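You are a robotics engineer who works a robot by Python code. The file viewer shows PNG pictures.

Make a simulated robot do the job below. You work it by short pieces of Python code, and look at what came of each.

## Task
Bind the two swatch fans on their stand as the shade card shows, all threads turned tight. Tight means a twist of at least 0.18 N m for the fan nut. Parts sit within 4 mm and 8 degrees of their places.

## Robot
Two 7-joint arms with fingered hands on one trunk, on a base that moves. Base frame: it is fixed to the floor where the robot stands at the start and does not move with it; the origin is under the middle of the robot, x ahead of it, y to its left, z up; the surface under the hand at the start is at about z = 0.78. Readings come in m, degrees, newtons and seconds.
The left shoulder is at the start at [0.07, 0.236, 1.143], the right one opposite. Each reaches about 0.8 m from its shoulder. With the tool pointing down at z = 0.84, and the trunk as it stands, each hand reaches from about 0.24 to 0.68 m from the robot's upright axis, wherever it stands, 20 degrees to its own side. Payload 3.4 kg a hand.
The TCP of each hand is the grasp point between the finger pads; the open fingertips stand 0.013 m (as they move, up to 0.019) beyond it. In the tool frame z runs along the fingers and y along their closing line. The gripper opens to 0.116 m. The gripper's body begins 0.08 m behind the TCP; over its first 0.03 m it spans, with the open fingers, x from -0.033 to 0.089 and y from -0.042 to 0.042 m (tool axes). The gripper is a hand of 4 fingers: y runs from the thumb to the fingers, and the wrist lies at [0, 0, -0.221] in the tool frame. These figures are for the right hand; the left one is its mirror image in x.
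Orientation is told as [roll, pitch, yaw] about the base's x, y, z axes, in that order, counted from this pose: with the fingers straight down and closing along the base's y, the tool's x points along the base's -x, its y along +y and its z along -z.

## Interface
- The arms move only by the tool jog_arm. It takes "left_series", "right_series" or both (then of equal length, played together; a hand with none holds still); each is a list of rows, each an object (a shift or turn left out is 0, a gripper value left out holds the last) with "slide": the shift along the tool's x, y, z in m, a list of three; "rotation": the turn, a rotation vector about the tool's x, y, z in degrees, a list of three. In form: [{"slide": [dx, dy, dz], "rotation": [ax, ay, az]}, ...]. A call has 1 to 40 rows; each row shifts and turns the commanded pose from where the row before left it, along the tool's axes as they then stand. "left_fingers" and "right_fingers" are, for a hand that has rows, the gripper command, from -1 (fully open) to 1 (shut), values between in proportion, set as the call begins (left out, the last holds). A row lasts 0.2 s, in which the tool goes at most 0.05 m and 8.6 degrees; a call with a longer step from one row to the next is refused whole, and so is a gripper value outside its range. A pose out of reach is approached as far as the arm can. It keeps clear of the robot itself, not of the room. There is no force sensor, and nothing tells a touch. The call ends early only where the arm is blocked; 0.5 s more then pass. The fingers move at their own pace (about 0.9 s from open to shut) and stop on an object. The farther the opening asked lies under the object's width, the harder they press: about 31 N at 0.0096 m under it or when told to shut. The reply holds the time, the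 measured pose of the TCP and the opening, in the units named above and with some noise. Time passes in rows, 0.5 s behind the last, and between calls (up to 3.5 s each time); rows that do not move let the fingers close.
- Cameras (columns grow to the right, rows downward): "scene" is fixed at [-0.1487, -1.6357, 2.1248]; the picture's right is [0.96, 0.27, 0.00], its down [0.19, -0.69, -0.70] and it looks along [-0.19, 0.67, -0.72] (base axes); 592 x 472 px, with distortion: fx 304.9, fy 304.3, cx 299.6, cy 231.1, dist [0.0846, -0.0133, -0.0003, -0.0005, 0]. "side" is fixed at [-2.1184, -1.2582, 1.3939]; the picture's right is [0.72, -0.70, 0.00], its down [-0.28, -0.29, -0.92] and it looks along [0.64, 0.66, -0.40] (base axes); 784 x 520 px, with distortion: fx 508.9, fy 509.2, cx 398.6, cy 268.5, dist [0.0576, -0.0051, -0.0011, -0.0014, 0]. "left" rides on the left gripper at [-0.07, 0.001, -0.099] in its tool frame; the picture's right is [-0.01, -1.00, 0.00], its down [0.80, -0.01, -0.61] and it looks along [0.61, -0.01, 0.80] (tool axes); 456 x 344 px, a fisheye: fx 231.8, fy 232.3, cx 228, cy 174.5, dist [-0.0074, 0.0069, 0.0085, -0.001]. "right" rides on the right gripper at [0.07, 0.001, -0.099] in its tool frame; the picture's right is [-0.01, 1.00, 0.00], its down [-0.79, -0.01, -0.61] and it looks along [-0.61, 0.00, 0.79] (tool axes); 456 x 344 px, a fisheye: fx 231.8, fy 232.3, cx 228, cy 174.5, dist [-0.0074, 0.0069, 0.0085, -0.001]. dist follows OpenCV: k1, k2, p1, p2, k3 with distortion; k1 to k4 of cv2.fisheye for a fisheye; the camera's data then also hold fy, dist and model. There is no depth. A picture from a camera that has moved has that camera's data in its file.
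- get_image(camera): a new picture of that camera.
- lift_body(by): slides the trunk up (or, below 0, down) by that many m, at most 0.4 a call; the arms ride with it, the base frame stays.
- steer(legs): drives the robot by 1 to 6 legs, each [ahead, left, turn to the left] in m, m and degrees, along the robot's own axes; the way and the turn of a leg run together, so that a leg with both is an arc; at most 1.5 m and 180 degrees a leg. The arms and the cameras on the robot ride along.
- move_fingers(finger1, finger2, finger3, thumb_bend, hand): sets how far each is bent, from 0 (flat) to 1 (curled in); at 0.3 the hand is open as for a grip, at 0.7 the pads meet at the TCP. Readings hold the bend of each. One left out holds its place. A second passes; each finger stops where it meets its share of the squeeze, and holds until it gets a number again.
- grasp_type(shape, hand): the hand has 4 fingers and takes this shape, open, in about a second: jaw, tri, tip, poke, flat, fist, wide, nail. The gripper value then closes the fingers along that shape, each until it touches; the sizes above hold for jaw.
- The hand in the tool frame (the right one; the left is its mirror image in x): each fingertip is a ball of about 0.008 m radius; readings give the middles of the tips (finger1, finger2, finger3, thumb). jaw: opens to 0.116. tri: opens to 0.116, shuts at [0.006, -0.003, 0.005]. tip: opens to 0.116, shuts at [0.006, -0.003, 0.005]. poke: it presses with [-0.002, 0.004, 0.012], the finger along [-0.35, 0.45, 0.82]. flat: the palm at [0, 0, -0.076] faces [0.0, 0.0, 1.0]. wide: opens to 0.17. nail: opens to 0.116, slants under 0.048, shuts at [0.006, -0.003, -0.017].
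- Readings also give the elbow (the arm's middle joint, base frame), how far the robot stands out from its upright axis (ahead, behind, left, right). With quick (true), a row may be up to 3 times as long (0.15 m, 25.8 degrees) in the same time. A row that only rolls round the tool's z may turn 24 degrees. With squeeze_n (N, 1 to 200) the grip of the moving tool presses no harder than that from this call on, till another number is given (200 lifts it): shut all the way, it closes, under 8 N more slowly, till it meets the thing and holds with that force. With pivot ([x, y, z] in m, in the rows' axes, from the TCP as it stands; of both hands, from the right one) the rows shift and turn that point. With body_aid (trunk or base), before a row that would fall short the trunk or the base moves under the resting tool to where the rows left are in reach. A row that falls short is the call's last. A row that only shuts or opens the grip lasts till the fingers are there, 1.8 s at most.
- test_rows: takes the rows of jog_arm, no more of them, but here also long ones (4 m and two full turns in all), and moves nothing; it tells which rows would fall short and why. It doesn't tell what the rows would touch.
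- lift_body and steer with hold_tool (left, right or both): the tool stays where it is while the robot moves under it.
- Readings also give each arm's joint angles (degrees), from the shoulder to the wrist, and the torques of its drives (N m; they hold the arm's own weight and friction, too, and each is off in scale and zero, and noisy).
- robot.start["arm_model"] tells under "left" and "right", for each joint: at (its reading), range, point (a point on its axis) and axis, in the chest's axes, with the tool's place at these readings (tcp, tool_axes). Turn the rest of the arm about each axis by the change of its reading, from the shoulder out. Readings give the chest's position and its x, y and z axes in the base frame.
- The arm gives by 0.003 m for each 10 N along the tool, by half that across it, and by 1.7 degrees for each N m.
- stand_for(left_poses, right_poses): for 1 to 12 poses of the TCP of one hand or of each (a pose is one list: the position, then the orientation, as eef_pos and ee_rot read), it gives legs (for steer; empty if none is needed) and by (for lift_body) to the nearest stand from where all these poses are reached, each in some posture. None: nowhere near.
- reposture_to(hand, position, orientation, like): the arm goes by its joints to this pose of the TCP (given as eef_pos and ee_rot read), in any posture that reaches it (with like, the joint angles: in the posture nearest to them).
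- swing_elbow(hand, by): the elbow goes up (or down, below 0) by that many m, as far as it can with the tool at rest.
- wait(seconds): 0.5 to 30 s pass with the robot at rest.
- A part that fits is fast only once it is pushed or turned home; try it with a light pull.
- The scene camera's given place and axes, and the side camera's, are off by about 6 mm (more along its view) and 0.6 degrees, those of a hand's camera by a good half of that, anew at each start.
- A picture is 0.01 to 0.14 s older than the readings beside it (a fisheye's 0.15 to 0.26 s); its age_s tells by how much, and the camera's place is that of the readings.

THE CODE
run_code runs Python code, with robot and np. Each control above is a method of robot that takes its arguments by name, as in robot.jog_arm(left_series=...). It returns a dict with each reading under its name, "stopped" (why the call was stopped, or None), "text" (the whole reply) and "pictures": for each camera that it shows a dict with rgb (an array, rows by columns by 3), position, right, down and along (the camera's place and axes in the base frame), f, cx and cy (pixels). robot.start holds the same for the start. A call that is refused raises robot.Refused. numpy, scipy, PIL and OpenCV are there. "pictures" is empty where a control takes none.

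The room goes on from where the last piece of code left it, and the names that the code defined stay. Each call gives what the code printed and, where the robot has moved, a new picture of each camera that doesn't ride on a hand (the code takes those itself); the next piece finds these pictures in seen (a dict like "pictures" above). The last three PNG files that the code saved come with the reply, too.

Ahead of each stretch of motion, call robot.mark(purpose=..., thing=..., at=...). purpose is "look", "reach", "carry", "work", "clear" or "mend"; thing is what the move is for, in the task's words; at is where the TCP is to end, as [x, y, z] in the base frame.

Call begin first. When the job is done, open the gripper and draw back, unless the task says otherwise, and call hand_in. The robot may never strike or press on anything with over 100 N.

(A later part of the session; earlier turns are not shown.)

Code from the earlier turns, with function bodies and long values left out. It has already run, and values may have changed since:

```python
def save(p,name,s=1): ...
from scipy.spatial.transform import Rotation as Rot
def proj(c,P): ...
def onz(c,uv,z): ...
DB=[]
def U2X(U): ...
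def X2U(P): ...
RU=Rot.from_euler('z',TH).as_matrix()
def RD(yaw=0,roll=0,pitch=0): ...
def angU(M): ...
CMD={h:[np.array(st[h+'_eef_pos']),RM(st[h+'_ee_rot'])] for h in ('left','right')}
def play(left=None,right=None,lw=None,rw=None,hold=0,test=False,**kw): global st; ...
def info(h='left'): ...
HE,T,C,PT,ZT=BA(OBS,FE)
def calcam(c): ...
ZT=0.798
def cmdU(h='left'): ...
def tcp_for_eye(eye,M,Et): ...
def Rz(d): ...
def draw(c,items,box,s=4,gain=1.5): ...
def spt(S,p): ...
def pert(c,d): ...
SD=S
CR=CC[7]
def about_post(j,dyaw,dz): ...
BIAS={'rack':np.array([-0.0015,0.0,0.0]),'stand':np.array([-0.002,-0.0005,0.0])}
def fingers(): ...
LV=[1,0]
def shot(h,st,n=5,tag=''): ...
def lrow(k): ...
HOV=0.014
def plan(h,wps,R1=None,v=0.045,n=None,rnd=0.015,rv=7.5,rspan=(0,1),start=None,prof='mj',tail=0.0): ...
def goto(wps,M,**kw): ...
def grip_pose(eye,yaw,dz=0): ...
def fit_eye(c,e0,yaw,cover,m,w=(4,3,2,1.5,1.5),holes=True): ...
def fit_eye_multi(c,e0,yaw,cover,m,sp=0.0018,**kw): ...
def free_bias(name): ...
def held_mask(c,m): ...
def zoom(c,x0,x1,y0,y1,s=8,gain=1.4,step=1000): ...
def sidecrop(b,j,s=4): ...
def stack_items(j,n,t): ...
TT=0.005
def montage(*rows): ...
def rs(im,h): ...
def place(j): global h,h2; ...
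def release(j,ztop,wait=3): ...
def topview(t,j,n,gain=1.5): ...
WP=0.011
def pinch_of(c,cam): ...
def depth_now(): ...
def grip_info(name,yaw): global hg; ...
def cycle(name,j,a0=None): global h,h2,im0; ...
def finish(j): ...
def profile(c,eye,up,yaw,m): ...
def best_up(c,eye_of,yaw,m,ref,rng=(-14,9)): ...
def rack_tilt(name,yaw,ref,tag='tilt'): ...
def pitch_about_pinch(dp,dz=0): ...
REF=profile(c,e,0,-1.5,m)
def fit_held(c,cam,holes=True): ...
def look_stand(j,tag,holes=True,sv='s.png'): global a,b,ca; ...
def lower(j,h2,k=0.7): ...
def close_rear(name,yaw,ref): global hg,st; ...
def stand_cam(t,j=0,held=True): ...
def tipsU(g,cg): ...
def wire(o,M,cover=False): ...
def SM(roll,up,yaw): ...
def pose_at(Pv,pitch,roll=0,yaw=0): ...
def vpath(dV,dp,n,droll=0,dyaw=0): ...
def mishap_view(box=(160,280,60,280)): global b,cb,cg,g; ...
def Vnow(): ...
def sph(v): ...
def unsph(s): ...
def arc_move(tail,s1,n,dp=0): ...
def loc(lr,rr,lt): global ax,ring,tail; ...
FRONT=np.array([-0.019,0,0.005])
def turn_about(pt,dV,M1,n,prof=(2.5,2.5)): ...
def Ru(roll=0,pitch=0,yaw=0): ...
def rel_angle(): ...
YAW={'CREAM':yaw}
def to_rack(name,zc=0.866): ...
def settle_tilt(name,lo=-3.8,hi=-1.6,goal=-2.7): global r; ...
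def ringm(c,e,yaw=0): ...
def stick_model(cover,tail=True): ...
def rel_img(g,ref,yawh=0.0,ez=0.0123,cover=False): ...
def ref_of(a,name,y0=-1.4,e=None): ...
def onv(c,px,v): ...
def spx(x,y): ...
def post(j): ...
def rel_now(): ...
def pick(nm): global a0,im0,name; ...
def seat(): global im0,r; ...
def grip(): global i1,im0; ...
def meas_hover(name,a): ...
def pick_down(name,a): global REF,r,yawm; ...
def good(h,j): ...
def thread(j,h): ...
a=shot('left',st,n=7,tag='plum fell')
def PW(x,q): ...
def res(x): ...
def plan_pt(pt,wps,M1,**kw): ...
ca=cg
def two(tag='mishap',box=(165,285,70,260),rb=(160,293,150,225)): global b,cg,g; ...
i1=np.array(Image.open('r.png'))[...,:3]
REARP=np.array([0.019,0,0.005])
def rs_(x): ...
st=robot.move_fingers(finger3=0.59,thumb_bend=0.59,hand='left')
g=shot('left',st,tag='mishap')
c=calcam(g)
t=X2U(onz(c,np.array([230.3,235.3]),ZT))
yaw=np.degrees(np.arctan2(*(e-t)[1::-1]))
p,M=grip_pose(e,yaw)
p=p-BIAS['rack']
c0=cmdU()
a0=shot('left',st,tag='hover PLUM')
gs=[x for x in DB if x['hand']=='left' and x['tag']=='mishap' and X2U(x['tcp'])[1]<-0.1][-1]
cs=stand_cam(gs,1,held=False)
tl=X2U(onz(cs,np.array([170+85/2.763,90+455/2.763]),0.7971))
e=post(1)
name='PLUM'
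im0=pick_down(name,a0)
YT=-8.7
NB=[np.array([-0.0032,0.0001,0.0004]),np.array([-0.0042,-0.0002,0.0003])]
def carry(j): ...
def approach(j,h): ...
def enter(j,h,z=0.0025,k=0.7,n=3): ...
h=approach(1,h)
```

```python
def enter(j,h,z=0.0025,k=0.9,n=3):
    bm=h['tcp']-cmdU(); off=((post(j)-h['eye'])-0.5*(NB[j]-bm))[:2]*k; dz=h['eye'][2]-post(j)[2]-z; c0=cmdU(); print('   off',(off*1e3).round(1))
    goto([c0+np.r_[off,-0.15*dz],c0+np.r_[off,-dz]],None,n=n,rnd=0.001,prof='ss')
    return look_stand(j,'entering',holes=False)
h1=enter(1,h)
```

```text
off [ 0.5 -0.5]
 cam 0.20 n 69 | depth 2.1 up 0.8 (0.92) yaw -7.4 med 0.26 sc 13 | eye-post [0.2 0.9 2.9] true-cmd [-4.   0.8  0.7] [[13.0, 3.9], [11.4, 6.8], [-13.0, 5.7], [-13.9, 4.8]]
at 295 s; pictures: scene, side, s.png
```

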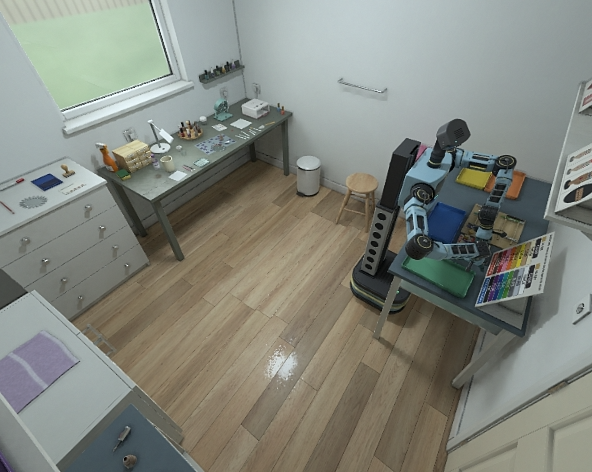

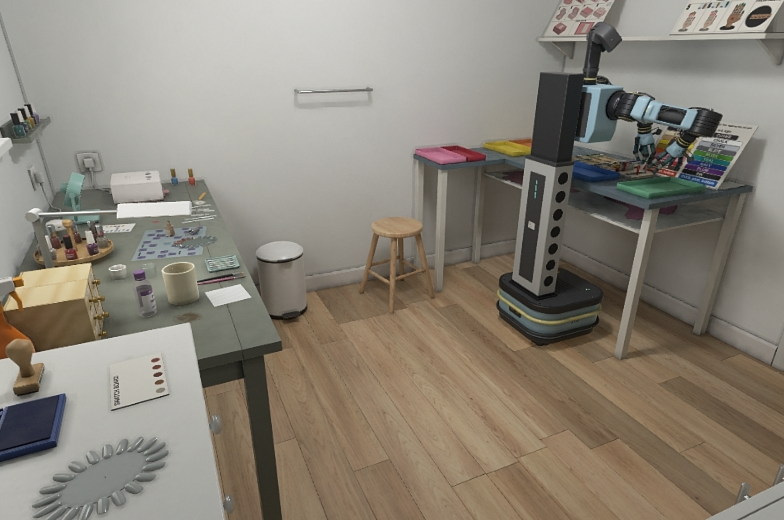

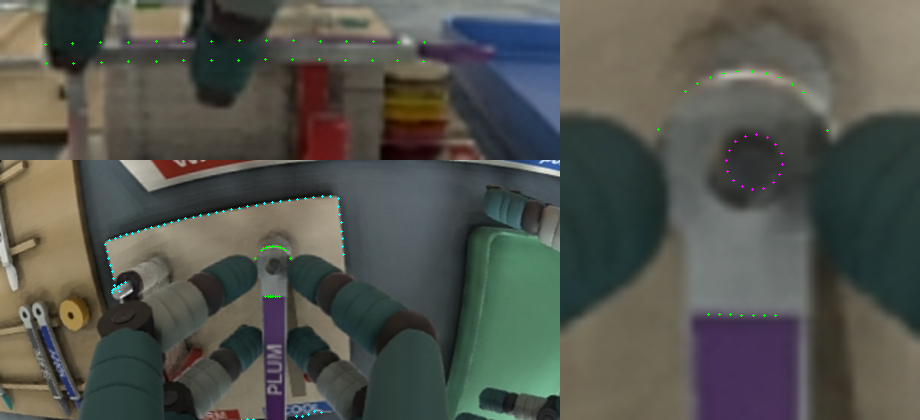

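```python
h2=enter(1,h1,z=0.0)
```

```text
off [-0.1 -0.4]
 cam 0.18 n 68 | depth 2.1 up 0.8 (0.90) yaw -7.2 med 0.19 sc 15 | eye-post [0.4 0.6 1.2] true-cmd [-3.5  1.1  1.9] [[13.0, 3.9], [11.4, 6.8], [-13.0, 5.7], [-13.9, 4.8]]
at 296 s; pictures: scene, side, s.png
```

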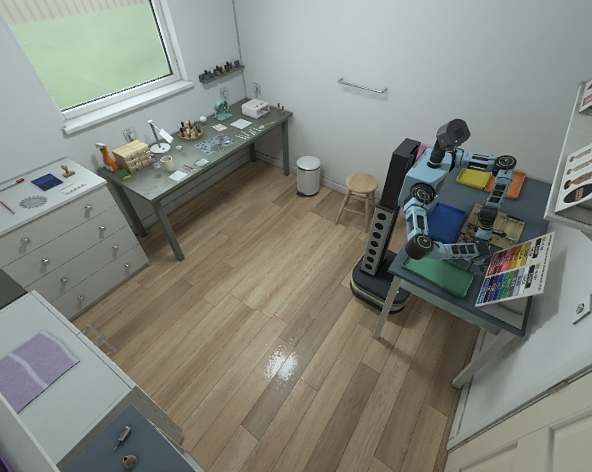

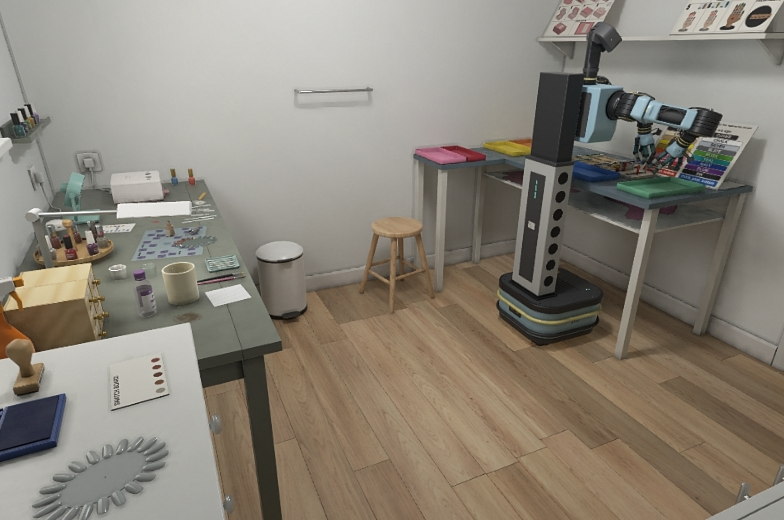

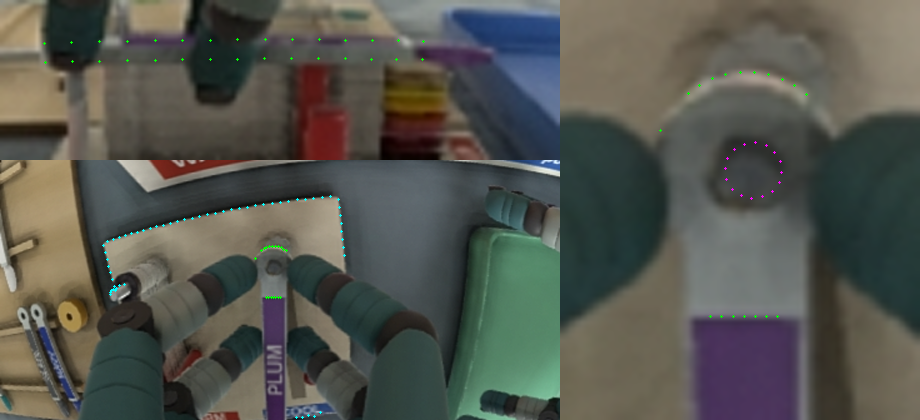

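```python
def lower(j,h2,dy=None,hn=0.0118):
    pn,pt,Mt=pinch_of(a,ca); bm=h2['tcp']-cmdU(); dn=NB[j]-bm
    dz=h2['eye'][2]-(SD['z']+TT*(LV[j]+1)+0.0008); dz=min(dz,pn[2]-(SD['z']+hn))+dn[2]
    if dy is None: dy=float(np.clip(SD['yaw']+0.3-h2['yaw'],-2.5,2.5)); dy=dy if abs(dy)>0.7 else 0
    off=np.clip(post(j)-h2['eye']-dn,-0.0013,0.0013)*0.9; off[2]=0
    c0=cmdU(); pc,Mc=about_post(j,dy,-dz); print('   lower %.1f dy %.1f off'%(dz*1e3,dy),(off*1e3).round(1))
    play(plan('left',[c0+off*0.8-[0,0,0.008],c0+off-[0,0,0.4*dz],pc+off],Mc,v=0.011,prof='ss',rspan=(0.4,0.9),rnd=0.003),hold=0)
lower(1,h2,dy=-1.0,hn=0.0125)
a=shot('left',st,n=3,tag='down'); b=shot('right',st,n=3,tag='obs'); ca=stand_cam(a,1); pn,pt,Mt=pinch_of(a,ca); print(pn,((pt-cmdU())*1e3).round(1),fingers())
save(np.hstack([rs(zoom(a,170,280,85,275,4,1.6),440),zoom(b,160,310,120,230,4)[::-1]]),'s.png')
```

```text
lower 43.4 dy -1.0 off [0.2 0.6 0. ]
[ 0.5433 -0.1057  0.8067] [-3.2 -0.1  2.2] [[13.6, 5.1], [7.6, 6.4], [-10.3, 5.6], [-13.9, 4.8]]
at 297 s; pictures: scene, side, s.png
```

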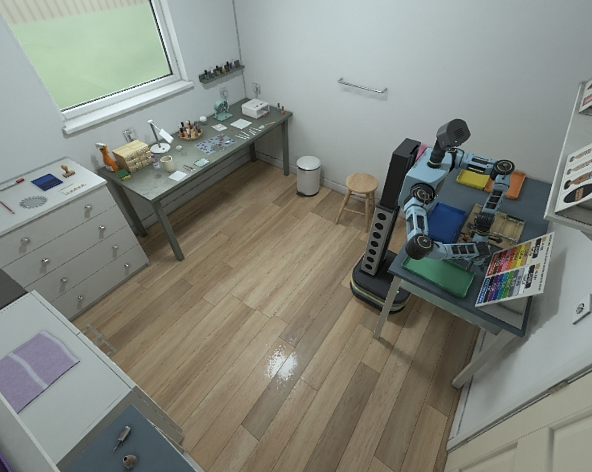

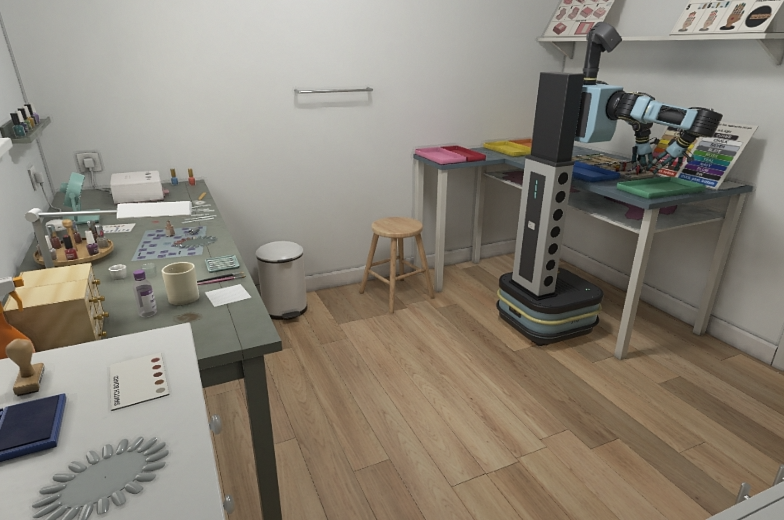

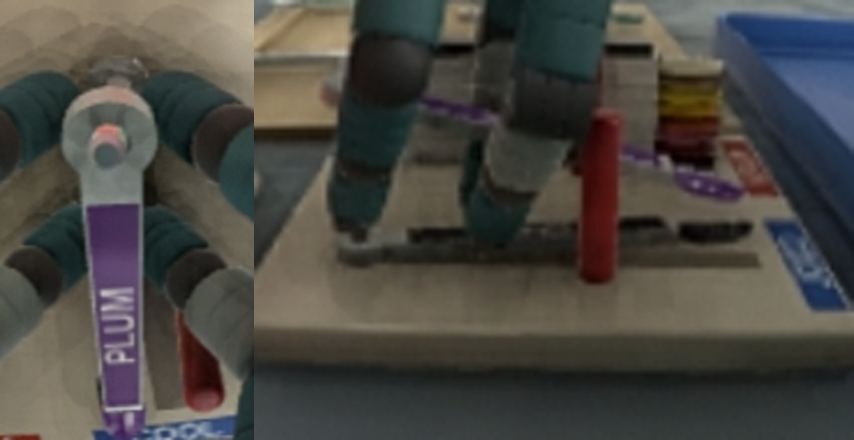

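```python
robot.mark(purpose='mend',thing='PLUM swatch',at=list(map(float,CMD['left'][0])))
play([],lw=0.019,hold=2)
a=shot('left',st,n=5,tag='down'); b=shot('right',st,n=5,tag='obs'); print(fingers())
g0=[x for x in DB if x['tag']=='after' and x['hand']=='left'][-1]; b0=[x for x in DB if x['hand']=='right' and x['id']==g0['id']-1][0]
save(np.hstack([rs(zoom(a,170,280,85,275,4,1.6),440),zoom(b,160,310,120,230,4)[::-1]]),'s.png')
g1=[x for x in DB if x['tag']=='over plum'][-1]; g2=[x for x in DB if x['tag']=='ink sq'][-1]
save(np.hstack([rs(zoom(b0,172,198,160,222,10,1.8)[::-1],560),rs(zoom(g1,180,218,75,135,10,1.7),560),rs(zoom(g2,198,232,105,168,10,1.7),560)]),'r.png')
```

```text
[[17.1, 4.3], [19.0, 4.7], [-17.5, 5.2], [-18.2, 5.1]]
at 299 s; pictures: scene, side, s.png, r.png
```

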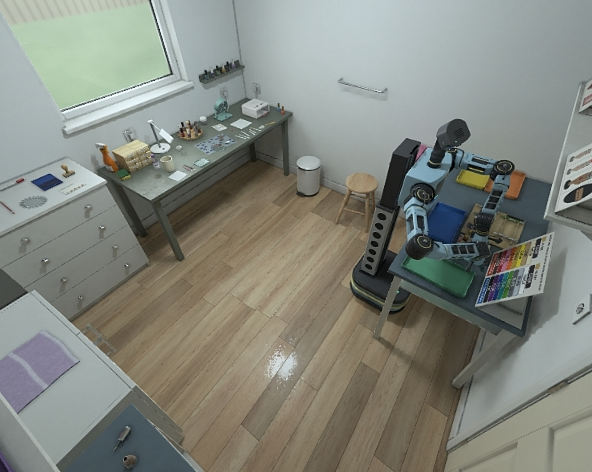

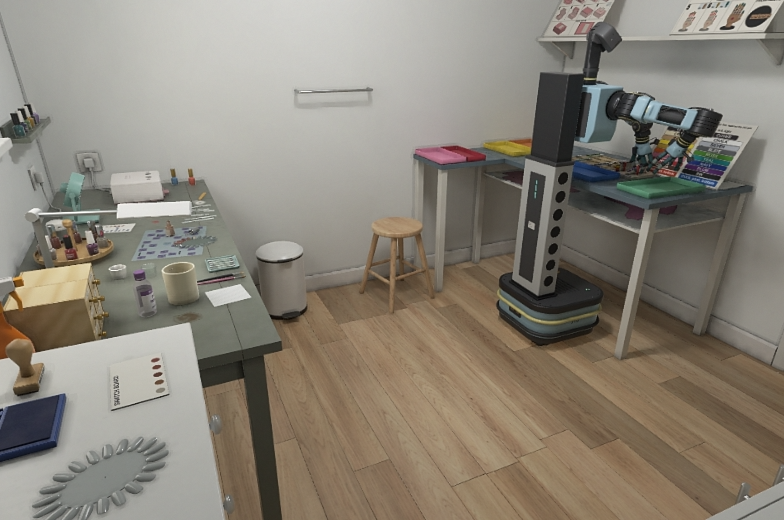

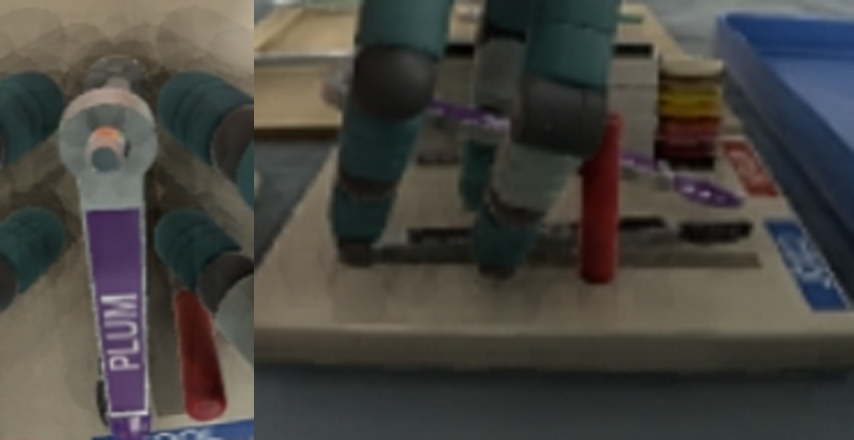

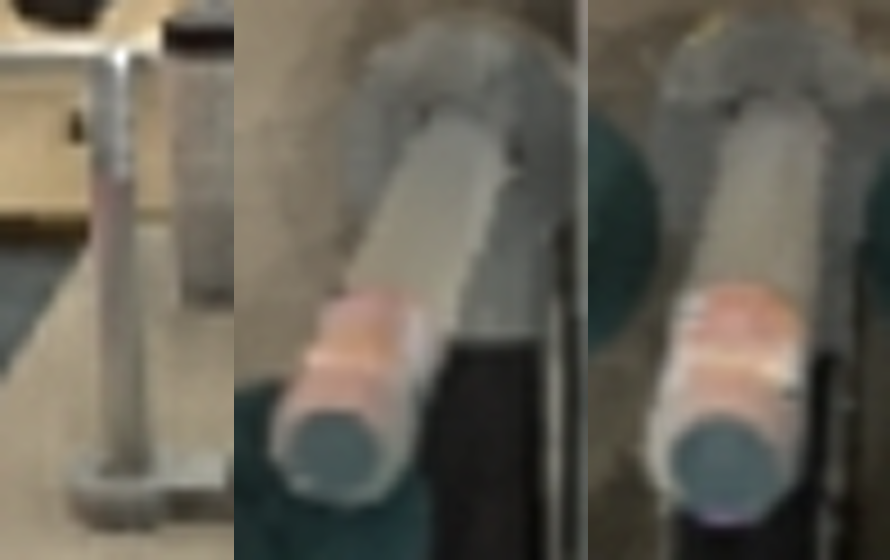

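```python
print(angU(CMD['left'][1])); c0=cmdU(); pc,Mc=about_post(1,11.5,-0.0022); pc=pc+[0,-0.0050,0]
robot.mark(purpose='mend',thing='INK swatch',at=list(map(float,U2X(pc))))
play(plan('left',[c0-[0,0,0.0022],pc],Mc,n=7,rnd=0.002,rspan=(0.2,1),prof='ss'),hold=0)
a=shot('left',st,n=5,tag='sweep'); b=shot('right',st,n=3,tag='obs'); ca=stand_cam(a,1); pn,pt,Mt=pinch_of(a,ca); print(pn,((pt-cmdU())*1e3).round(1),fingers())
ln=[(proj(ca,U2X(np.array([spt(SD,[s,-SD['sp']+o,TT]) for s in np.arange(-0.112,-0.005,0.004) for o in (-0.0055,0.0055)]))),(0,255,0))]
save(np.hstack([rs(draw(a,ln,(160,280,85,285),4,1.6),600),zoom(b,160,310,120,240,5)[::-1]]),'s.png')
```

```text
[  0.2518 -13.9398  -8.9384]
[ 0.5419 -0.1163  0.8043] [-3.9  0.2  1.5] [[17.1, 4.3], [17.1, 5.3], [-17.2, 5.4], [-18.2, 5.1]]
at 301 s; pictures: scene, side, s.png
```

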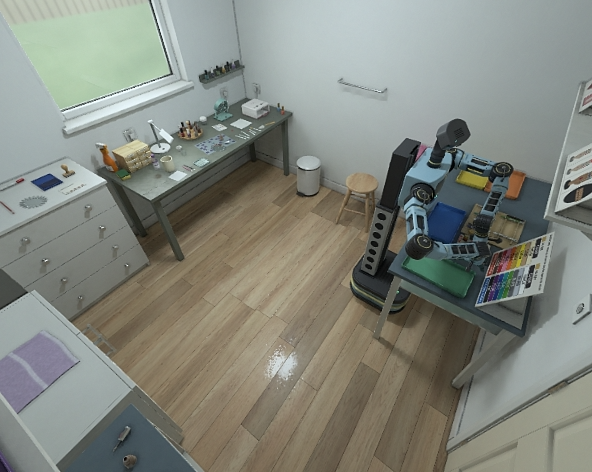

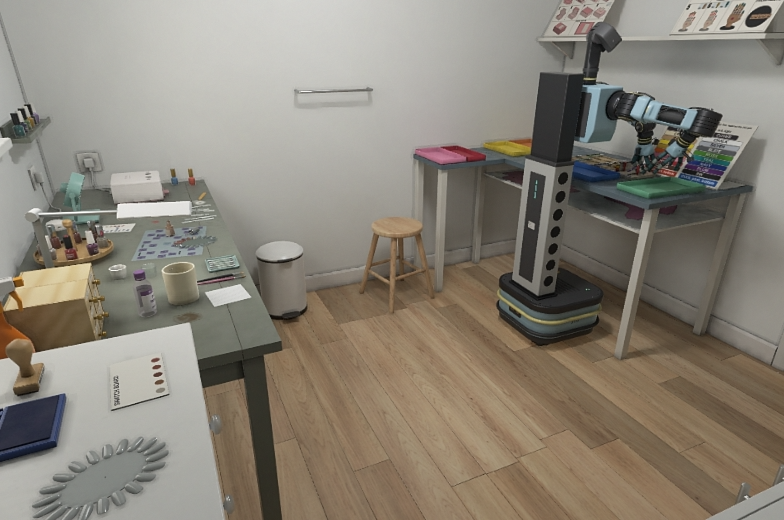

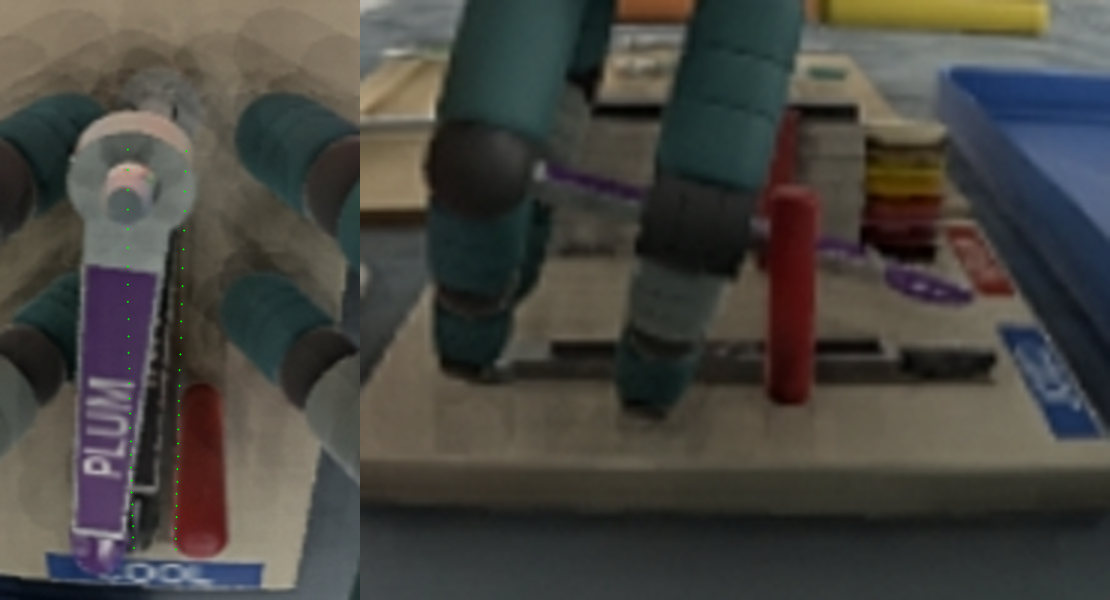

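```python
c0=cmdU(); pc,Mc=about_post(1,3.3,0)
pl=plan('left',[pc],Mc,n=3,prof='ss'); CM=[CMD['left'][0].copy(),CMD['left'][1].copy()]
Mc2=RD(-1.0,0.25,-13.9); F=post(1)+[0.001,0,0]-NB[1]; F[2]=X2U(CM[0]+CM[1]@FRONT)[2]+0.004
pl+=[pl[-1]]+plan('left',[F-X2U(Mc2@FRONT)],Mc2,n=4,start=pl[-1],prof='ss')
play(pl); robot.mark(purpose='mend',thing='PLUM swatch',at=list(map(float,CMD['left'][0]+[0,0,0.045])))
play([],lw=0.027,hold=0)
def true_now(tag='t',j=1):
    global a,ca
    a=shot('left',st,n=3,tag=tag); ca=stand_cam(a,j); pn,pt,Mt=pinch_of(a,ca); fr=pt+X2U(Mt@FRONT)
    print('t',st['t'],'front-post',((fr-post(j))*1e3).round(1),'true-cmd',((pt-cmdU())*1e3).round(1),'chest',st['chest position']); return fr
true_now()
TZ=0.0
def lift(by,**kw):
    global st,TZ
    st=robot.lift_body(by=float(by),**kw); TZ+=by
    for h_ in CMD:
        if kw.get('hold_tool') not in (h_,'both'): CMD[h_][0]=CMD[h_][0]+[0,0,by]
    if st['stopped']: print('STOPPED',st['stopped'])
lift(0.042); true_now(); info(); info('right'); b=shot('right',st,n=3,tag='obs')
ln=[(proj(ca,U2X(np.array([spt(SD,[s,-SD['sp']+o,TT]) for s in np.arange(-0.112,-0.005,0.004) for o in (-0.0055,0.0055)]))),(0,255,0))]
save(np.hstack([rs(draw(a,ln,(160,280,85,285),4,1.6),600),zoom(b,160,310,90,210,5)[::-1]]),'s.png')
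```

```text
t 303.7 front-post [  1.7   0.4 -35.8] true-cmd [-3.5  0.2 -0.8] chest [0.1039, -0.1005, 1.1401]
t 305.0 front-post [2.  0.9 5.3] true-cmd [-3.2  0.7 -1.7] chest [0.1042, -0.1002, 1.1834]
t 305.0 left U [ 0.565  -0.1103  0.8578] ang [  0.4 -13.6  -0.9] err mm [ 0.1  0.5 -0.7] w 0.0255 bend [0.61, 0.61, 0.61, 0.62]
t 305.0 right U [ 0.5398 -0.2351  0.8923] ang [  0.2 -29.8  89.6] err mm [-0.2 -0.1  0.3] w 0.1157 bend [0.3, 0.3, 0.3, 0.3]
at 305 s; pictures: scene, side, s.png
```

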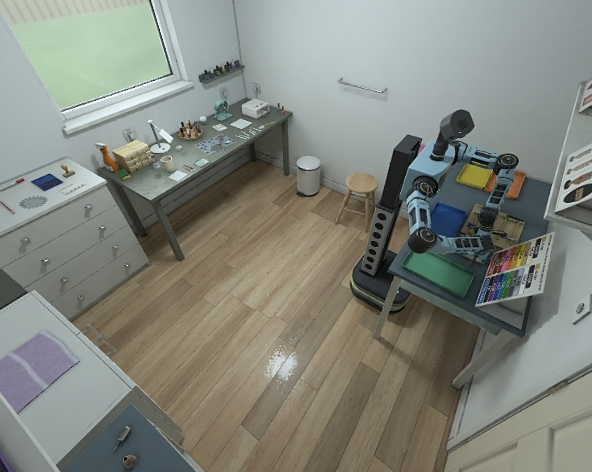

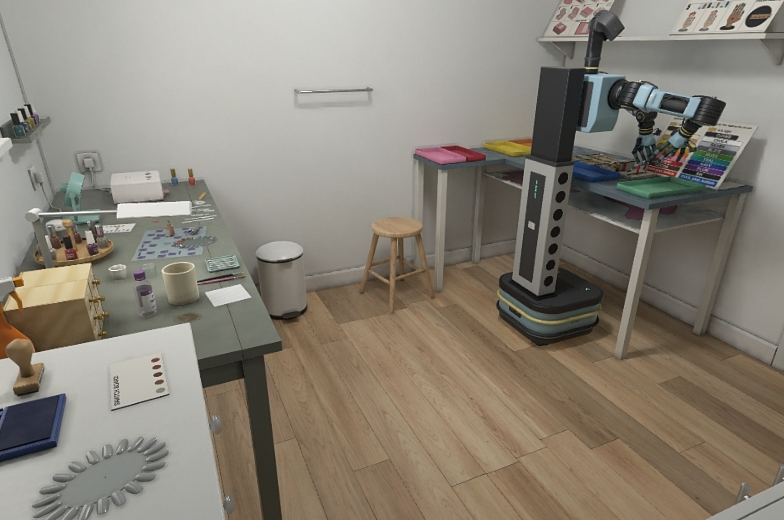

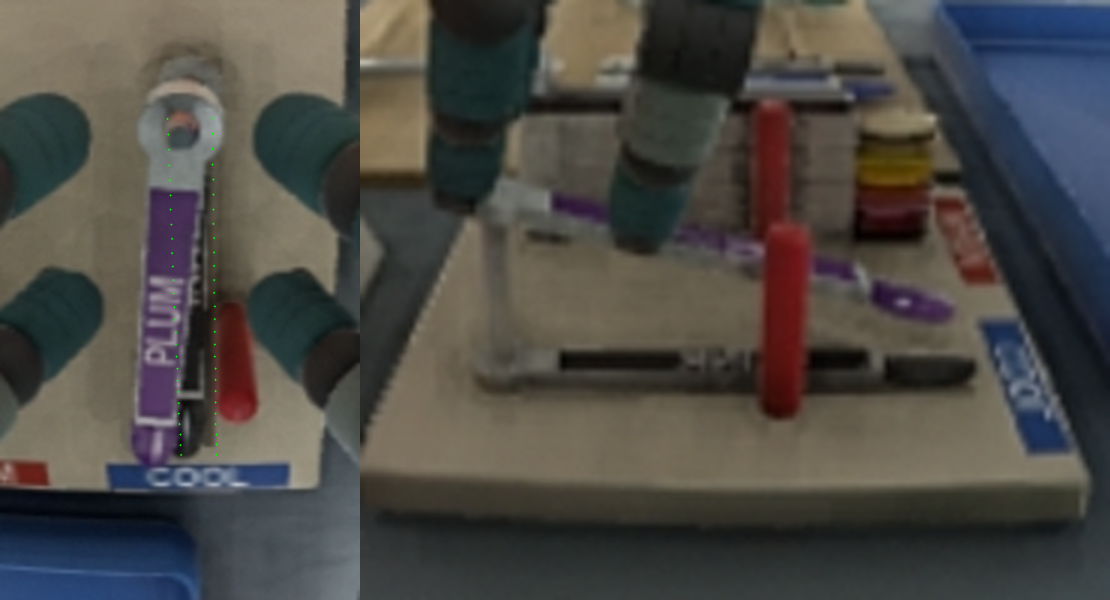

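```python
st=robot.move_fingers(finger1=0.668,thumb_bend=0.668,hand='left')
c0=cmdU(); goto([c0+[-0.0012,-0.0008,-0.003],c0+[-0.0012,-0.0008,-0.0135]],None,n=4,prof='ss',rnd=0.002)
st=robot.move_fingers(finger2=0.672,hand='left'); true_now(); print(fingers()); b=shot('right',st,n=3,tag='obs')
def view(rb=(160,310,90,210)):
    ln=[(proj(ca,U2X(np.array([spt(SD,[s,-SD['sp']+o,TT*max(1,LV[1])]) for s in np.arange(-0.112,-0.005,0.004) for o in (-0.0055,0.0055)]))),(0,255,0))]
    save(np.hstack([rs(draw(a,ln,(160,280,85,285),4,1.6),480),zoom(b,*rb,4)[::-1]]),'s.png')
view()
```

```text
t 308.2 front-post [ 0.6  0.1 -7.8] true-cmd [-3.4  0.7 -1.3] chest [0.104, -0.1001, 1.1834]
[[14.4, 4.9], [13.3, 5.6], [-22.2, 5.2], [-13.1, 3.7]]
at 308 s; pictures: scene, side, s.png
```

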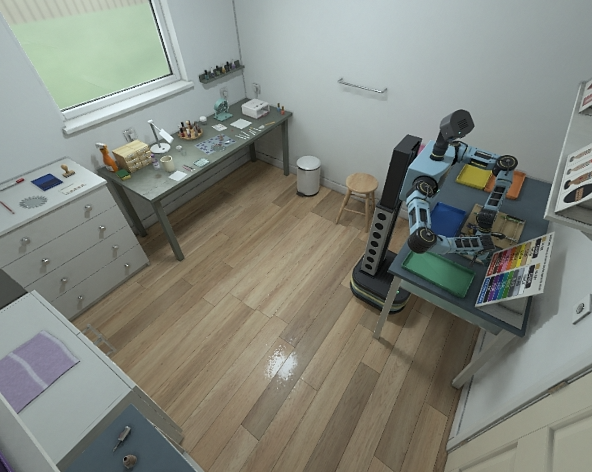

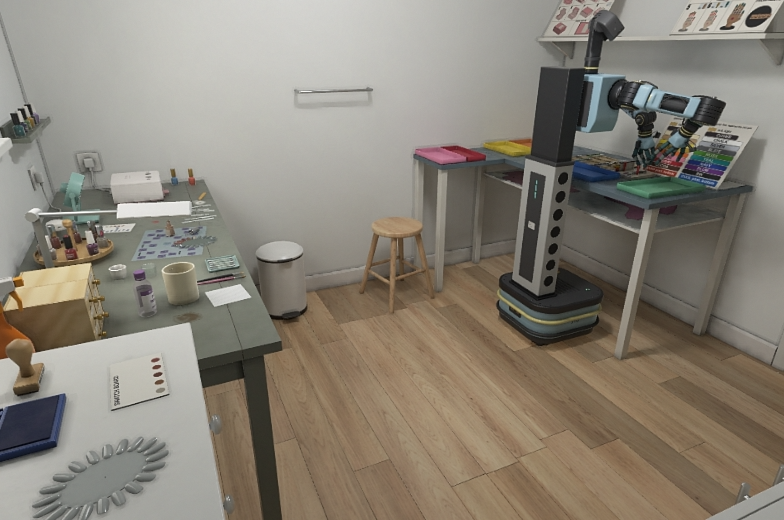

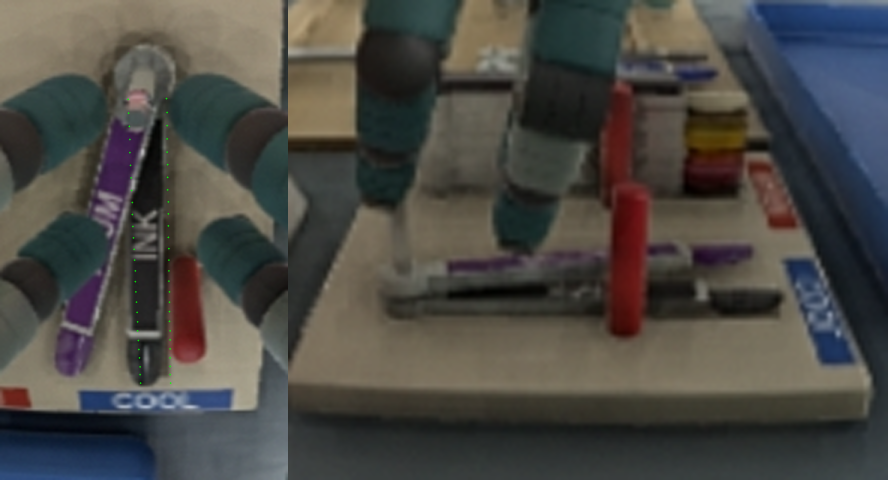

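```python
robot.mark(purpose='mend',thing='PLUM swatch',at=list(map(float,CMD['left'][0]-[0,0,0.029])))
st=robot.move_fingers(finger2=0.565,hand='left'); print(fingers())
pn,pt,Mt=pinch_of(a,ca); rz=(pt+X2U(Mt@REARP))[2]; print(rz)
lift(-(rz-0.8048)); true_now(); b=shot('right',st,n=3,tag='obs'); view((160,310,110,230))
```

```text
[[14.4, 4.9], [26.1, 5.5], [-22.2, 5.2], [-13.1, 3.7]]
0.8342634249942987
t 310.5 front-post [  1.3   0.2 -36.2] true-cmd [-2.7  0.8 -0.3] chest [0.1031, -0.1008, 1.1572]
at 311 s; pictures: scene, side, s.png
```

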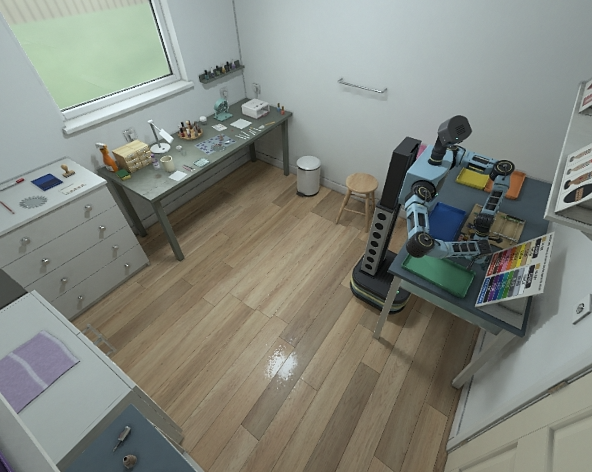

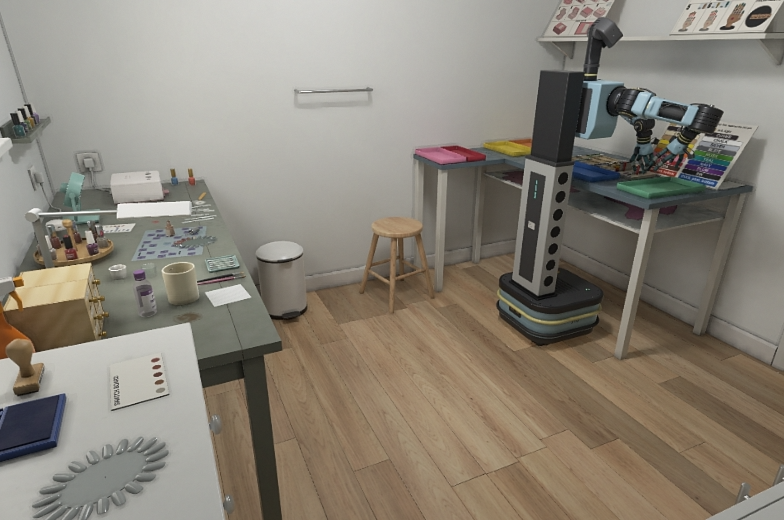

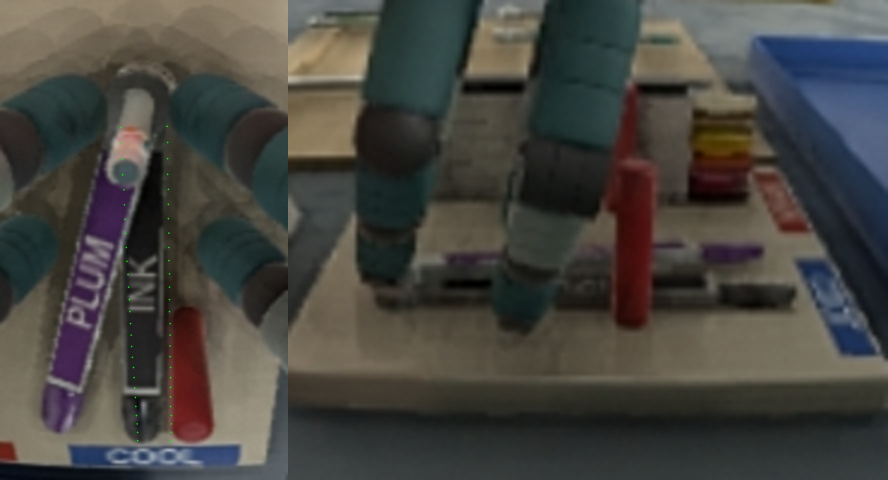

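```python
st=robot.move_fingers(finger2=0.674,hand='left'); print(fingers()); true_now(); b=shot('right',st,n=3,tag='obs'); view((160,310,110,230))
```

```text
[[14.4, 4.9], [14.4, 4.8], [-22.2, 5.2], [-13.1, 3.7]]
t 311.7 front-post [  0.4   0.3 -37.3] true-cmd [-3.6  0.9 -1.5] chest [0.1033, -0.1008, 1.1572]
at 312 s; pictures: scene, side, s.png
```

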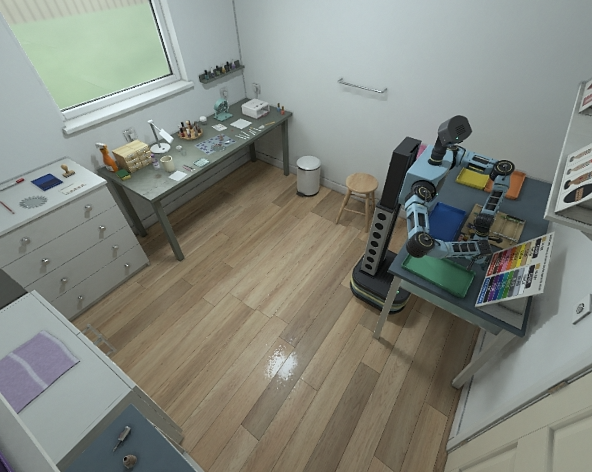

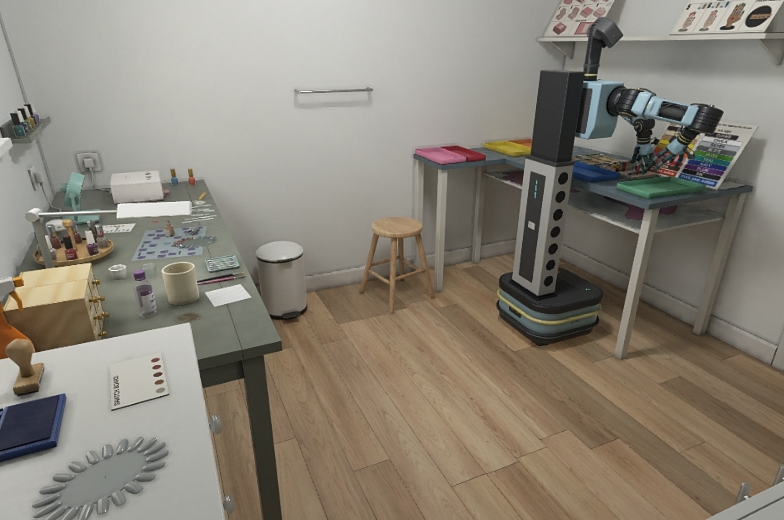

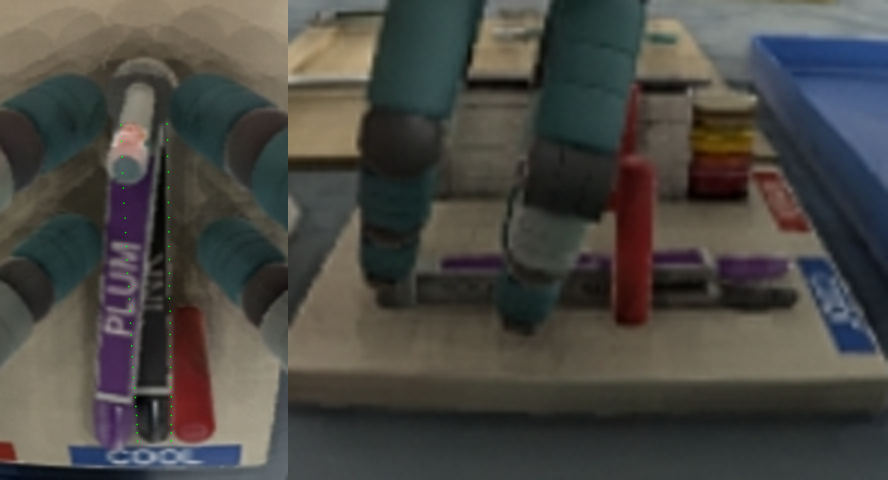

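```python
st=robot.move_fingers(finger2=0.676,hand='left'); print(fingers()); true_now(); b=shot('right',st,n=3,tag='obs'); view((160,310,110,230))
```

```text
[[14.4, 4.9], [12.7, 4.7], [-22.2, 5.2], [-13.1, 3.7]]
t 312.7 front-post [  0.4  -0.  -37.3] true-cmd [-3.6  0.6 -1.4] chest [0.1033, -0.1008, 1.1572]
at 313 s; pictures: scene, side, s.png
```

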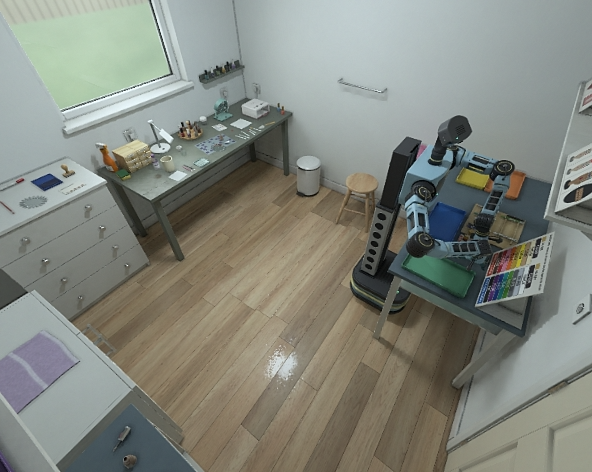

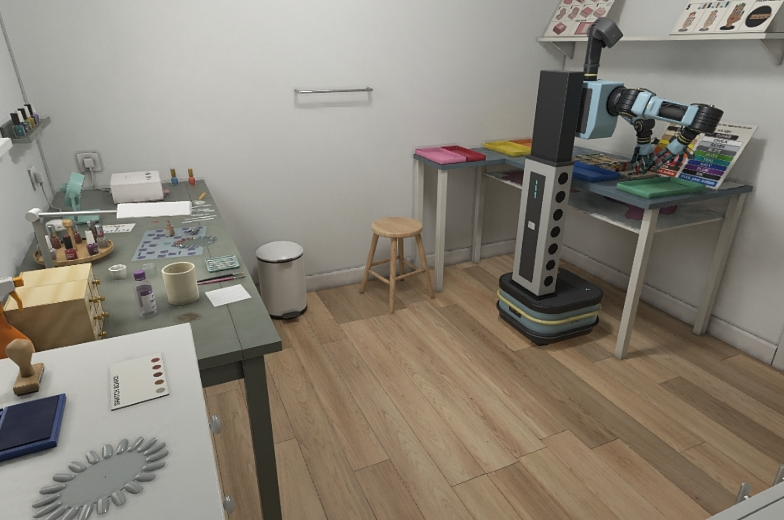

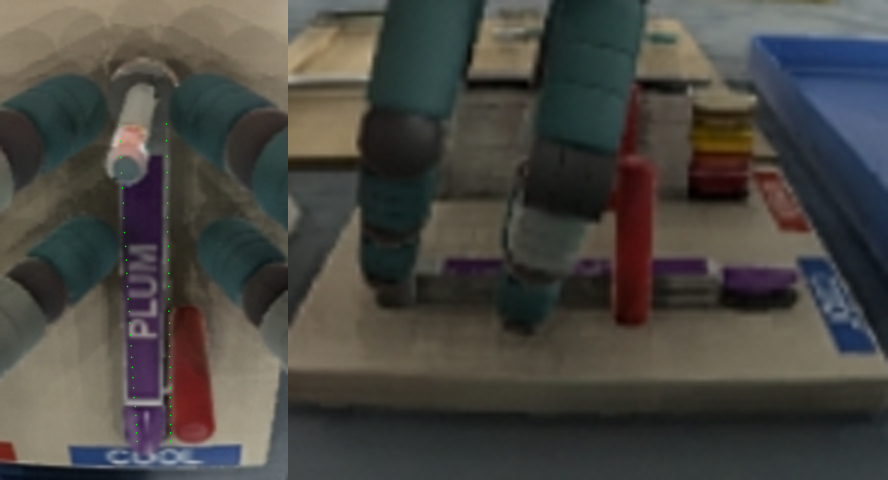

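```python
LV[1]=2; YT=-0.2; TZ0=0.055
robot.mark(purpose='clear',thing='PLUM swatch',at=list(map(float,CMD['left'][0]+[0,0,TZ0-TZ])))
lift(TZ0-TZ); t=shot('left',st,n=3,tag='after'); y,imt=topview(t,1,LV[1]); print('PLUM lies at %.1f'%y)
def to_rack(name,zc=0.874):
    p,M=grip_pose(PT[name],YAW.get(name,-1.4)); p=p-BIAS['rack']; c0=cmdU()
    robot.mark(purpose='reach',thing=name.rstrip('12')+' swatch',at=list(map(float,U2X(p))))
    d=p-c0; d[2]=0; d/=np.linalg.norm(d); w=[]
    if c0[2]<zc-0.002: w.append([c0[0],c0[1],zc+0.004])
    if c0[1]<-0.06: w.append([c0[0],-0.06,max(zc+0.006,c0[2])])
    w.append([c0[0]+d[0]*0.01,0.005,zc+0.002])
    goto(w+[np.r_[(p-d*0.008)[:2],p[2]+HOV+0.022],p+[0,0,HOV]],M,rnd=0.02,rspan=(0.15,0.9),prof='tail',lw=WP,hold=0)
    return shot('left',st,tag='hover '+name)
PITCH=-10.0
name='NAVY'; a0=to_rack(name); save(np.hstack([rs(imt,525),meas_hover(name,a0)]),'s.png')
```

```text
PLUM lies at -0.8
NAVY eye off mm [0.5 0.8] yaw -1.9 fit 0.13 sc 35
at 317 s; pictures: scene, side, s.png
```

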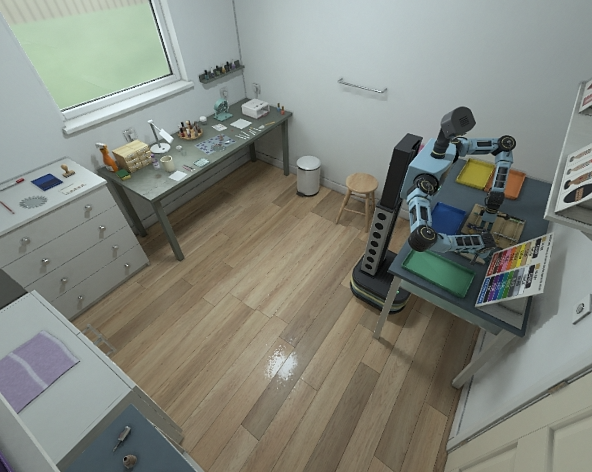

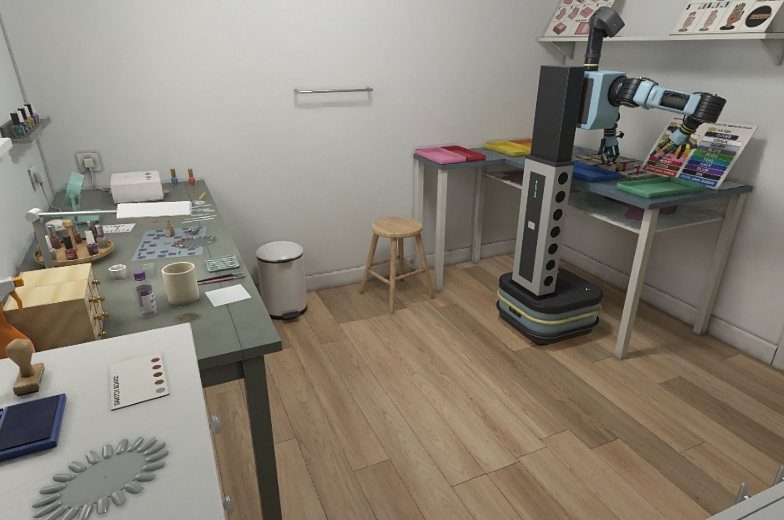

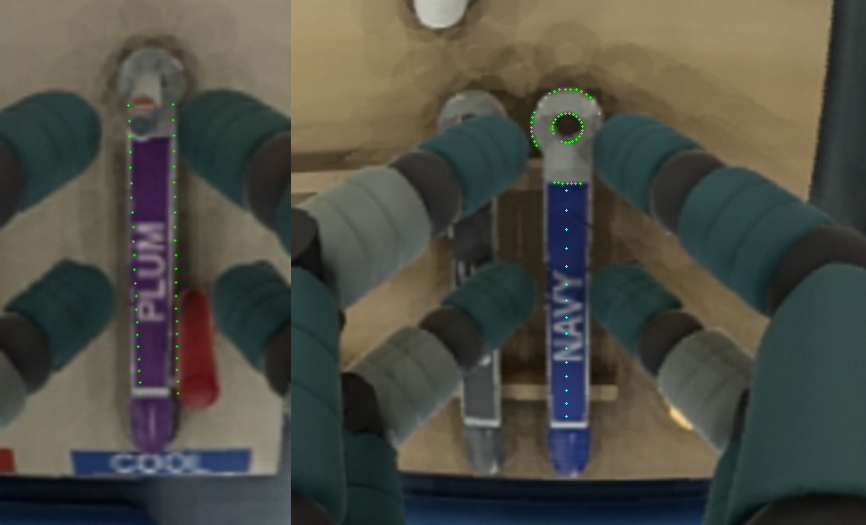

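```python
CR0=CR
def lift(by,**kw):
    global st,TZ,CR
    st=robot.lift_body(by=float(by),**kw); TZ+=by
    for h_ in CMD: CMD[h_][0]=CMD[h_][0]+[0,0,by]
    CR=pert(CR0,np.array([0,0,TZ,0,0,0]))
    if st['stopped']: print('STOPPED',st['stopped'])
CR=pert(CR0,np.array([0,0,TZ,0,0,0]))
def sidecrop(b,j,s=4):
    y=int(proj(CR,U2X(post(j)-[0,0,0.03]))[1]); return np.ascontiguousarray(zoom(b,165,305,y-34,y+26,s)[::-1])
def grip():
    global i1,im0
    i1=close_rear(name,yawm,REF); im0=np.hstack([im0[:,:300],i1]); save(im0,'s.png'); rl=rel_now(); hg['rel']=rl
    assert 13.0<=rl<=16.8 and (hg['ncc']>0.6 or 'COVER' in name),'grip'
NB[1]=np.array([-0.004,0.0003,0.0])
def approach(j,h,z=0.0075):
    assert good(h,j)
    bm=h['tcp']-cmdU(); bb=NB[j]+(bm-NB[j])*[0.5,0.1,0.6]
    pc=tcp_for_eye(post(j)+[0,0,z],h['Mt'],h['Et'])-bb; c0=cmdU()
    goto([np.r_[pc[:2],c0[2]-0.002],pc],None,n=5,rnd=0.002,prof='tail')
    return look_stand(j,'close over post')
im0=pick_down(name,a0); seat(); carry(1); h=look_stand(1,'over post'); h=approach(1,h)
```

```text
NAVY eye off mm [0.5 0.8] yaw -1.9 fit 0.13 sc 35 corr [  0.8  -1.  -13.8]
tilt -5.0 (ncc 0.94) d 36.2 depth 2.7 yaw -2.3 (hand -1.9, pitch -9.7) fit 0.55 sc 16 zerr 1.0 [-16.7   0.   10.8] [[14.4, 3.6], [13.7, 3.9], [-13.4, 3.7], [-13.1, 3.7]]
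   rel 15.7 (0.93)
tilt -5.6 (ncc 0.95) d 35.8 depth 2.5 yaw -1.2 (hand -1.9, pitch -9.7) fit 0.54 sc 17 zerr 2.8 [-16.2   0.   12.5] [[14.4, 3.6], [12.1, 6.0], [-11.2, 5.6], [-13.1, 3.7]]
   rel 14.9 (0.94)
 cam 0.21 n 77 | depth 1.9 up 0.8 (0.79) yaw -1.2 med 0.46 sc 21 | eye-post [ 1.5 -0.3 17.6] true-cmd [-3.   0.   0.5] [[14.4, 3.6], [13.4, 5.8], [-11.2, 5.6], [-13.1, 3.7]]
 cam 0.24 n 80 | depth 2.0 up 1.0 (0.79) yaw -1.2 med 0.36 sc 22 | eye-post [ 0.3 -0.2  7.9] true-cmd [-3.3  0.1  0.6] [[14.4, 3.6], [13.4, 5.8], [-11.2, 5.6], [-13.1, 3.7]]
at 323 s; pictures: scene, side, s.png
```

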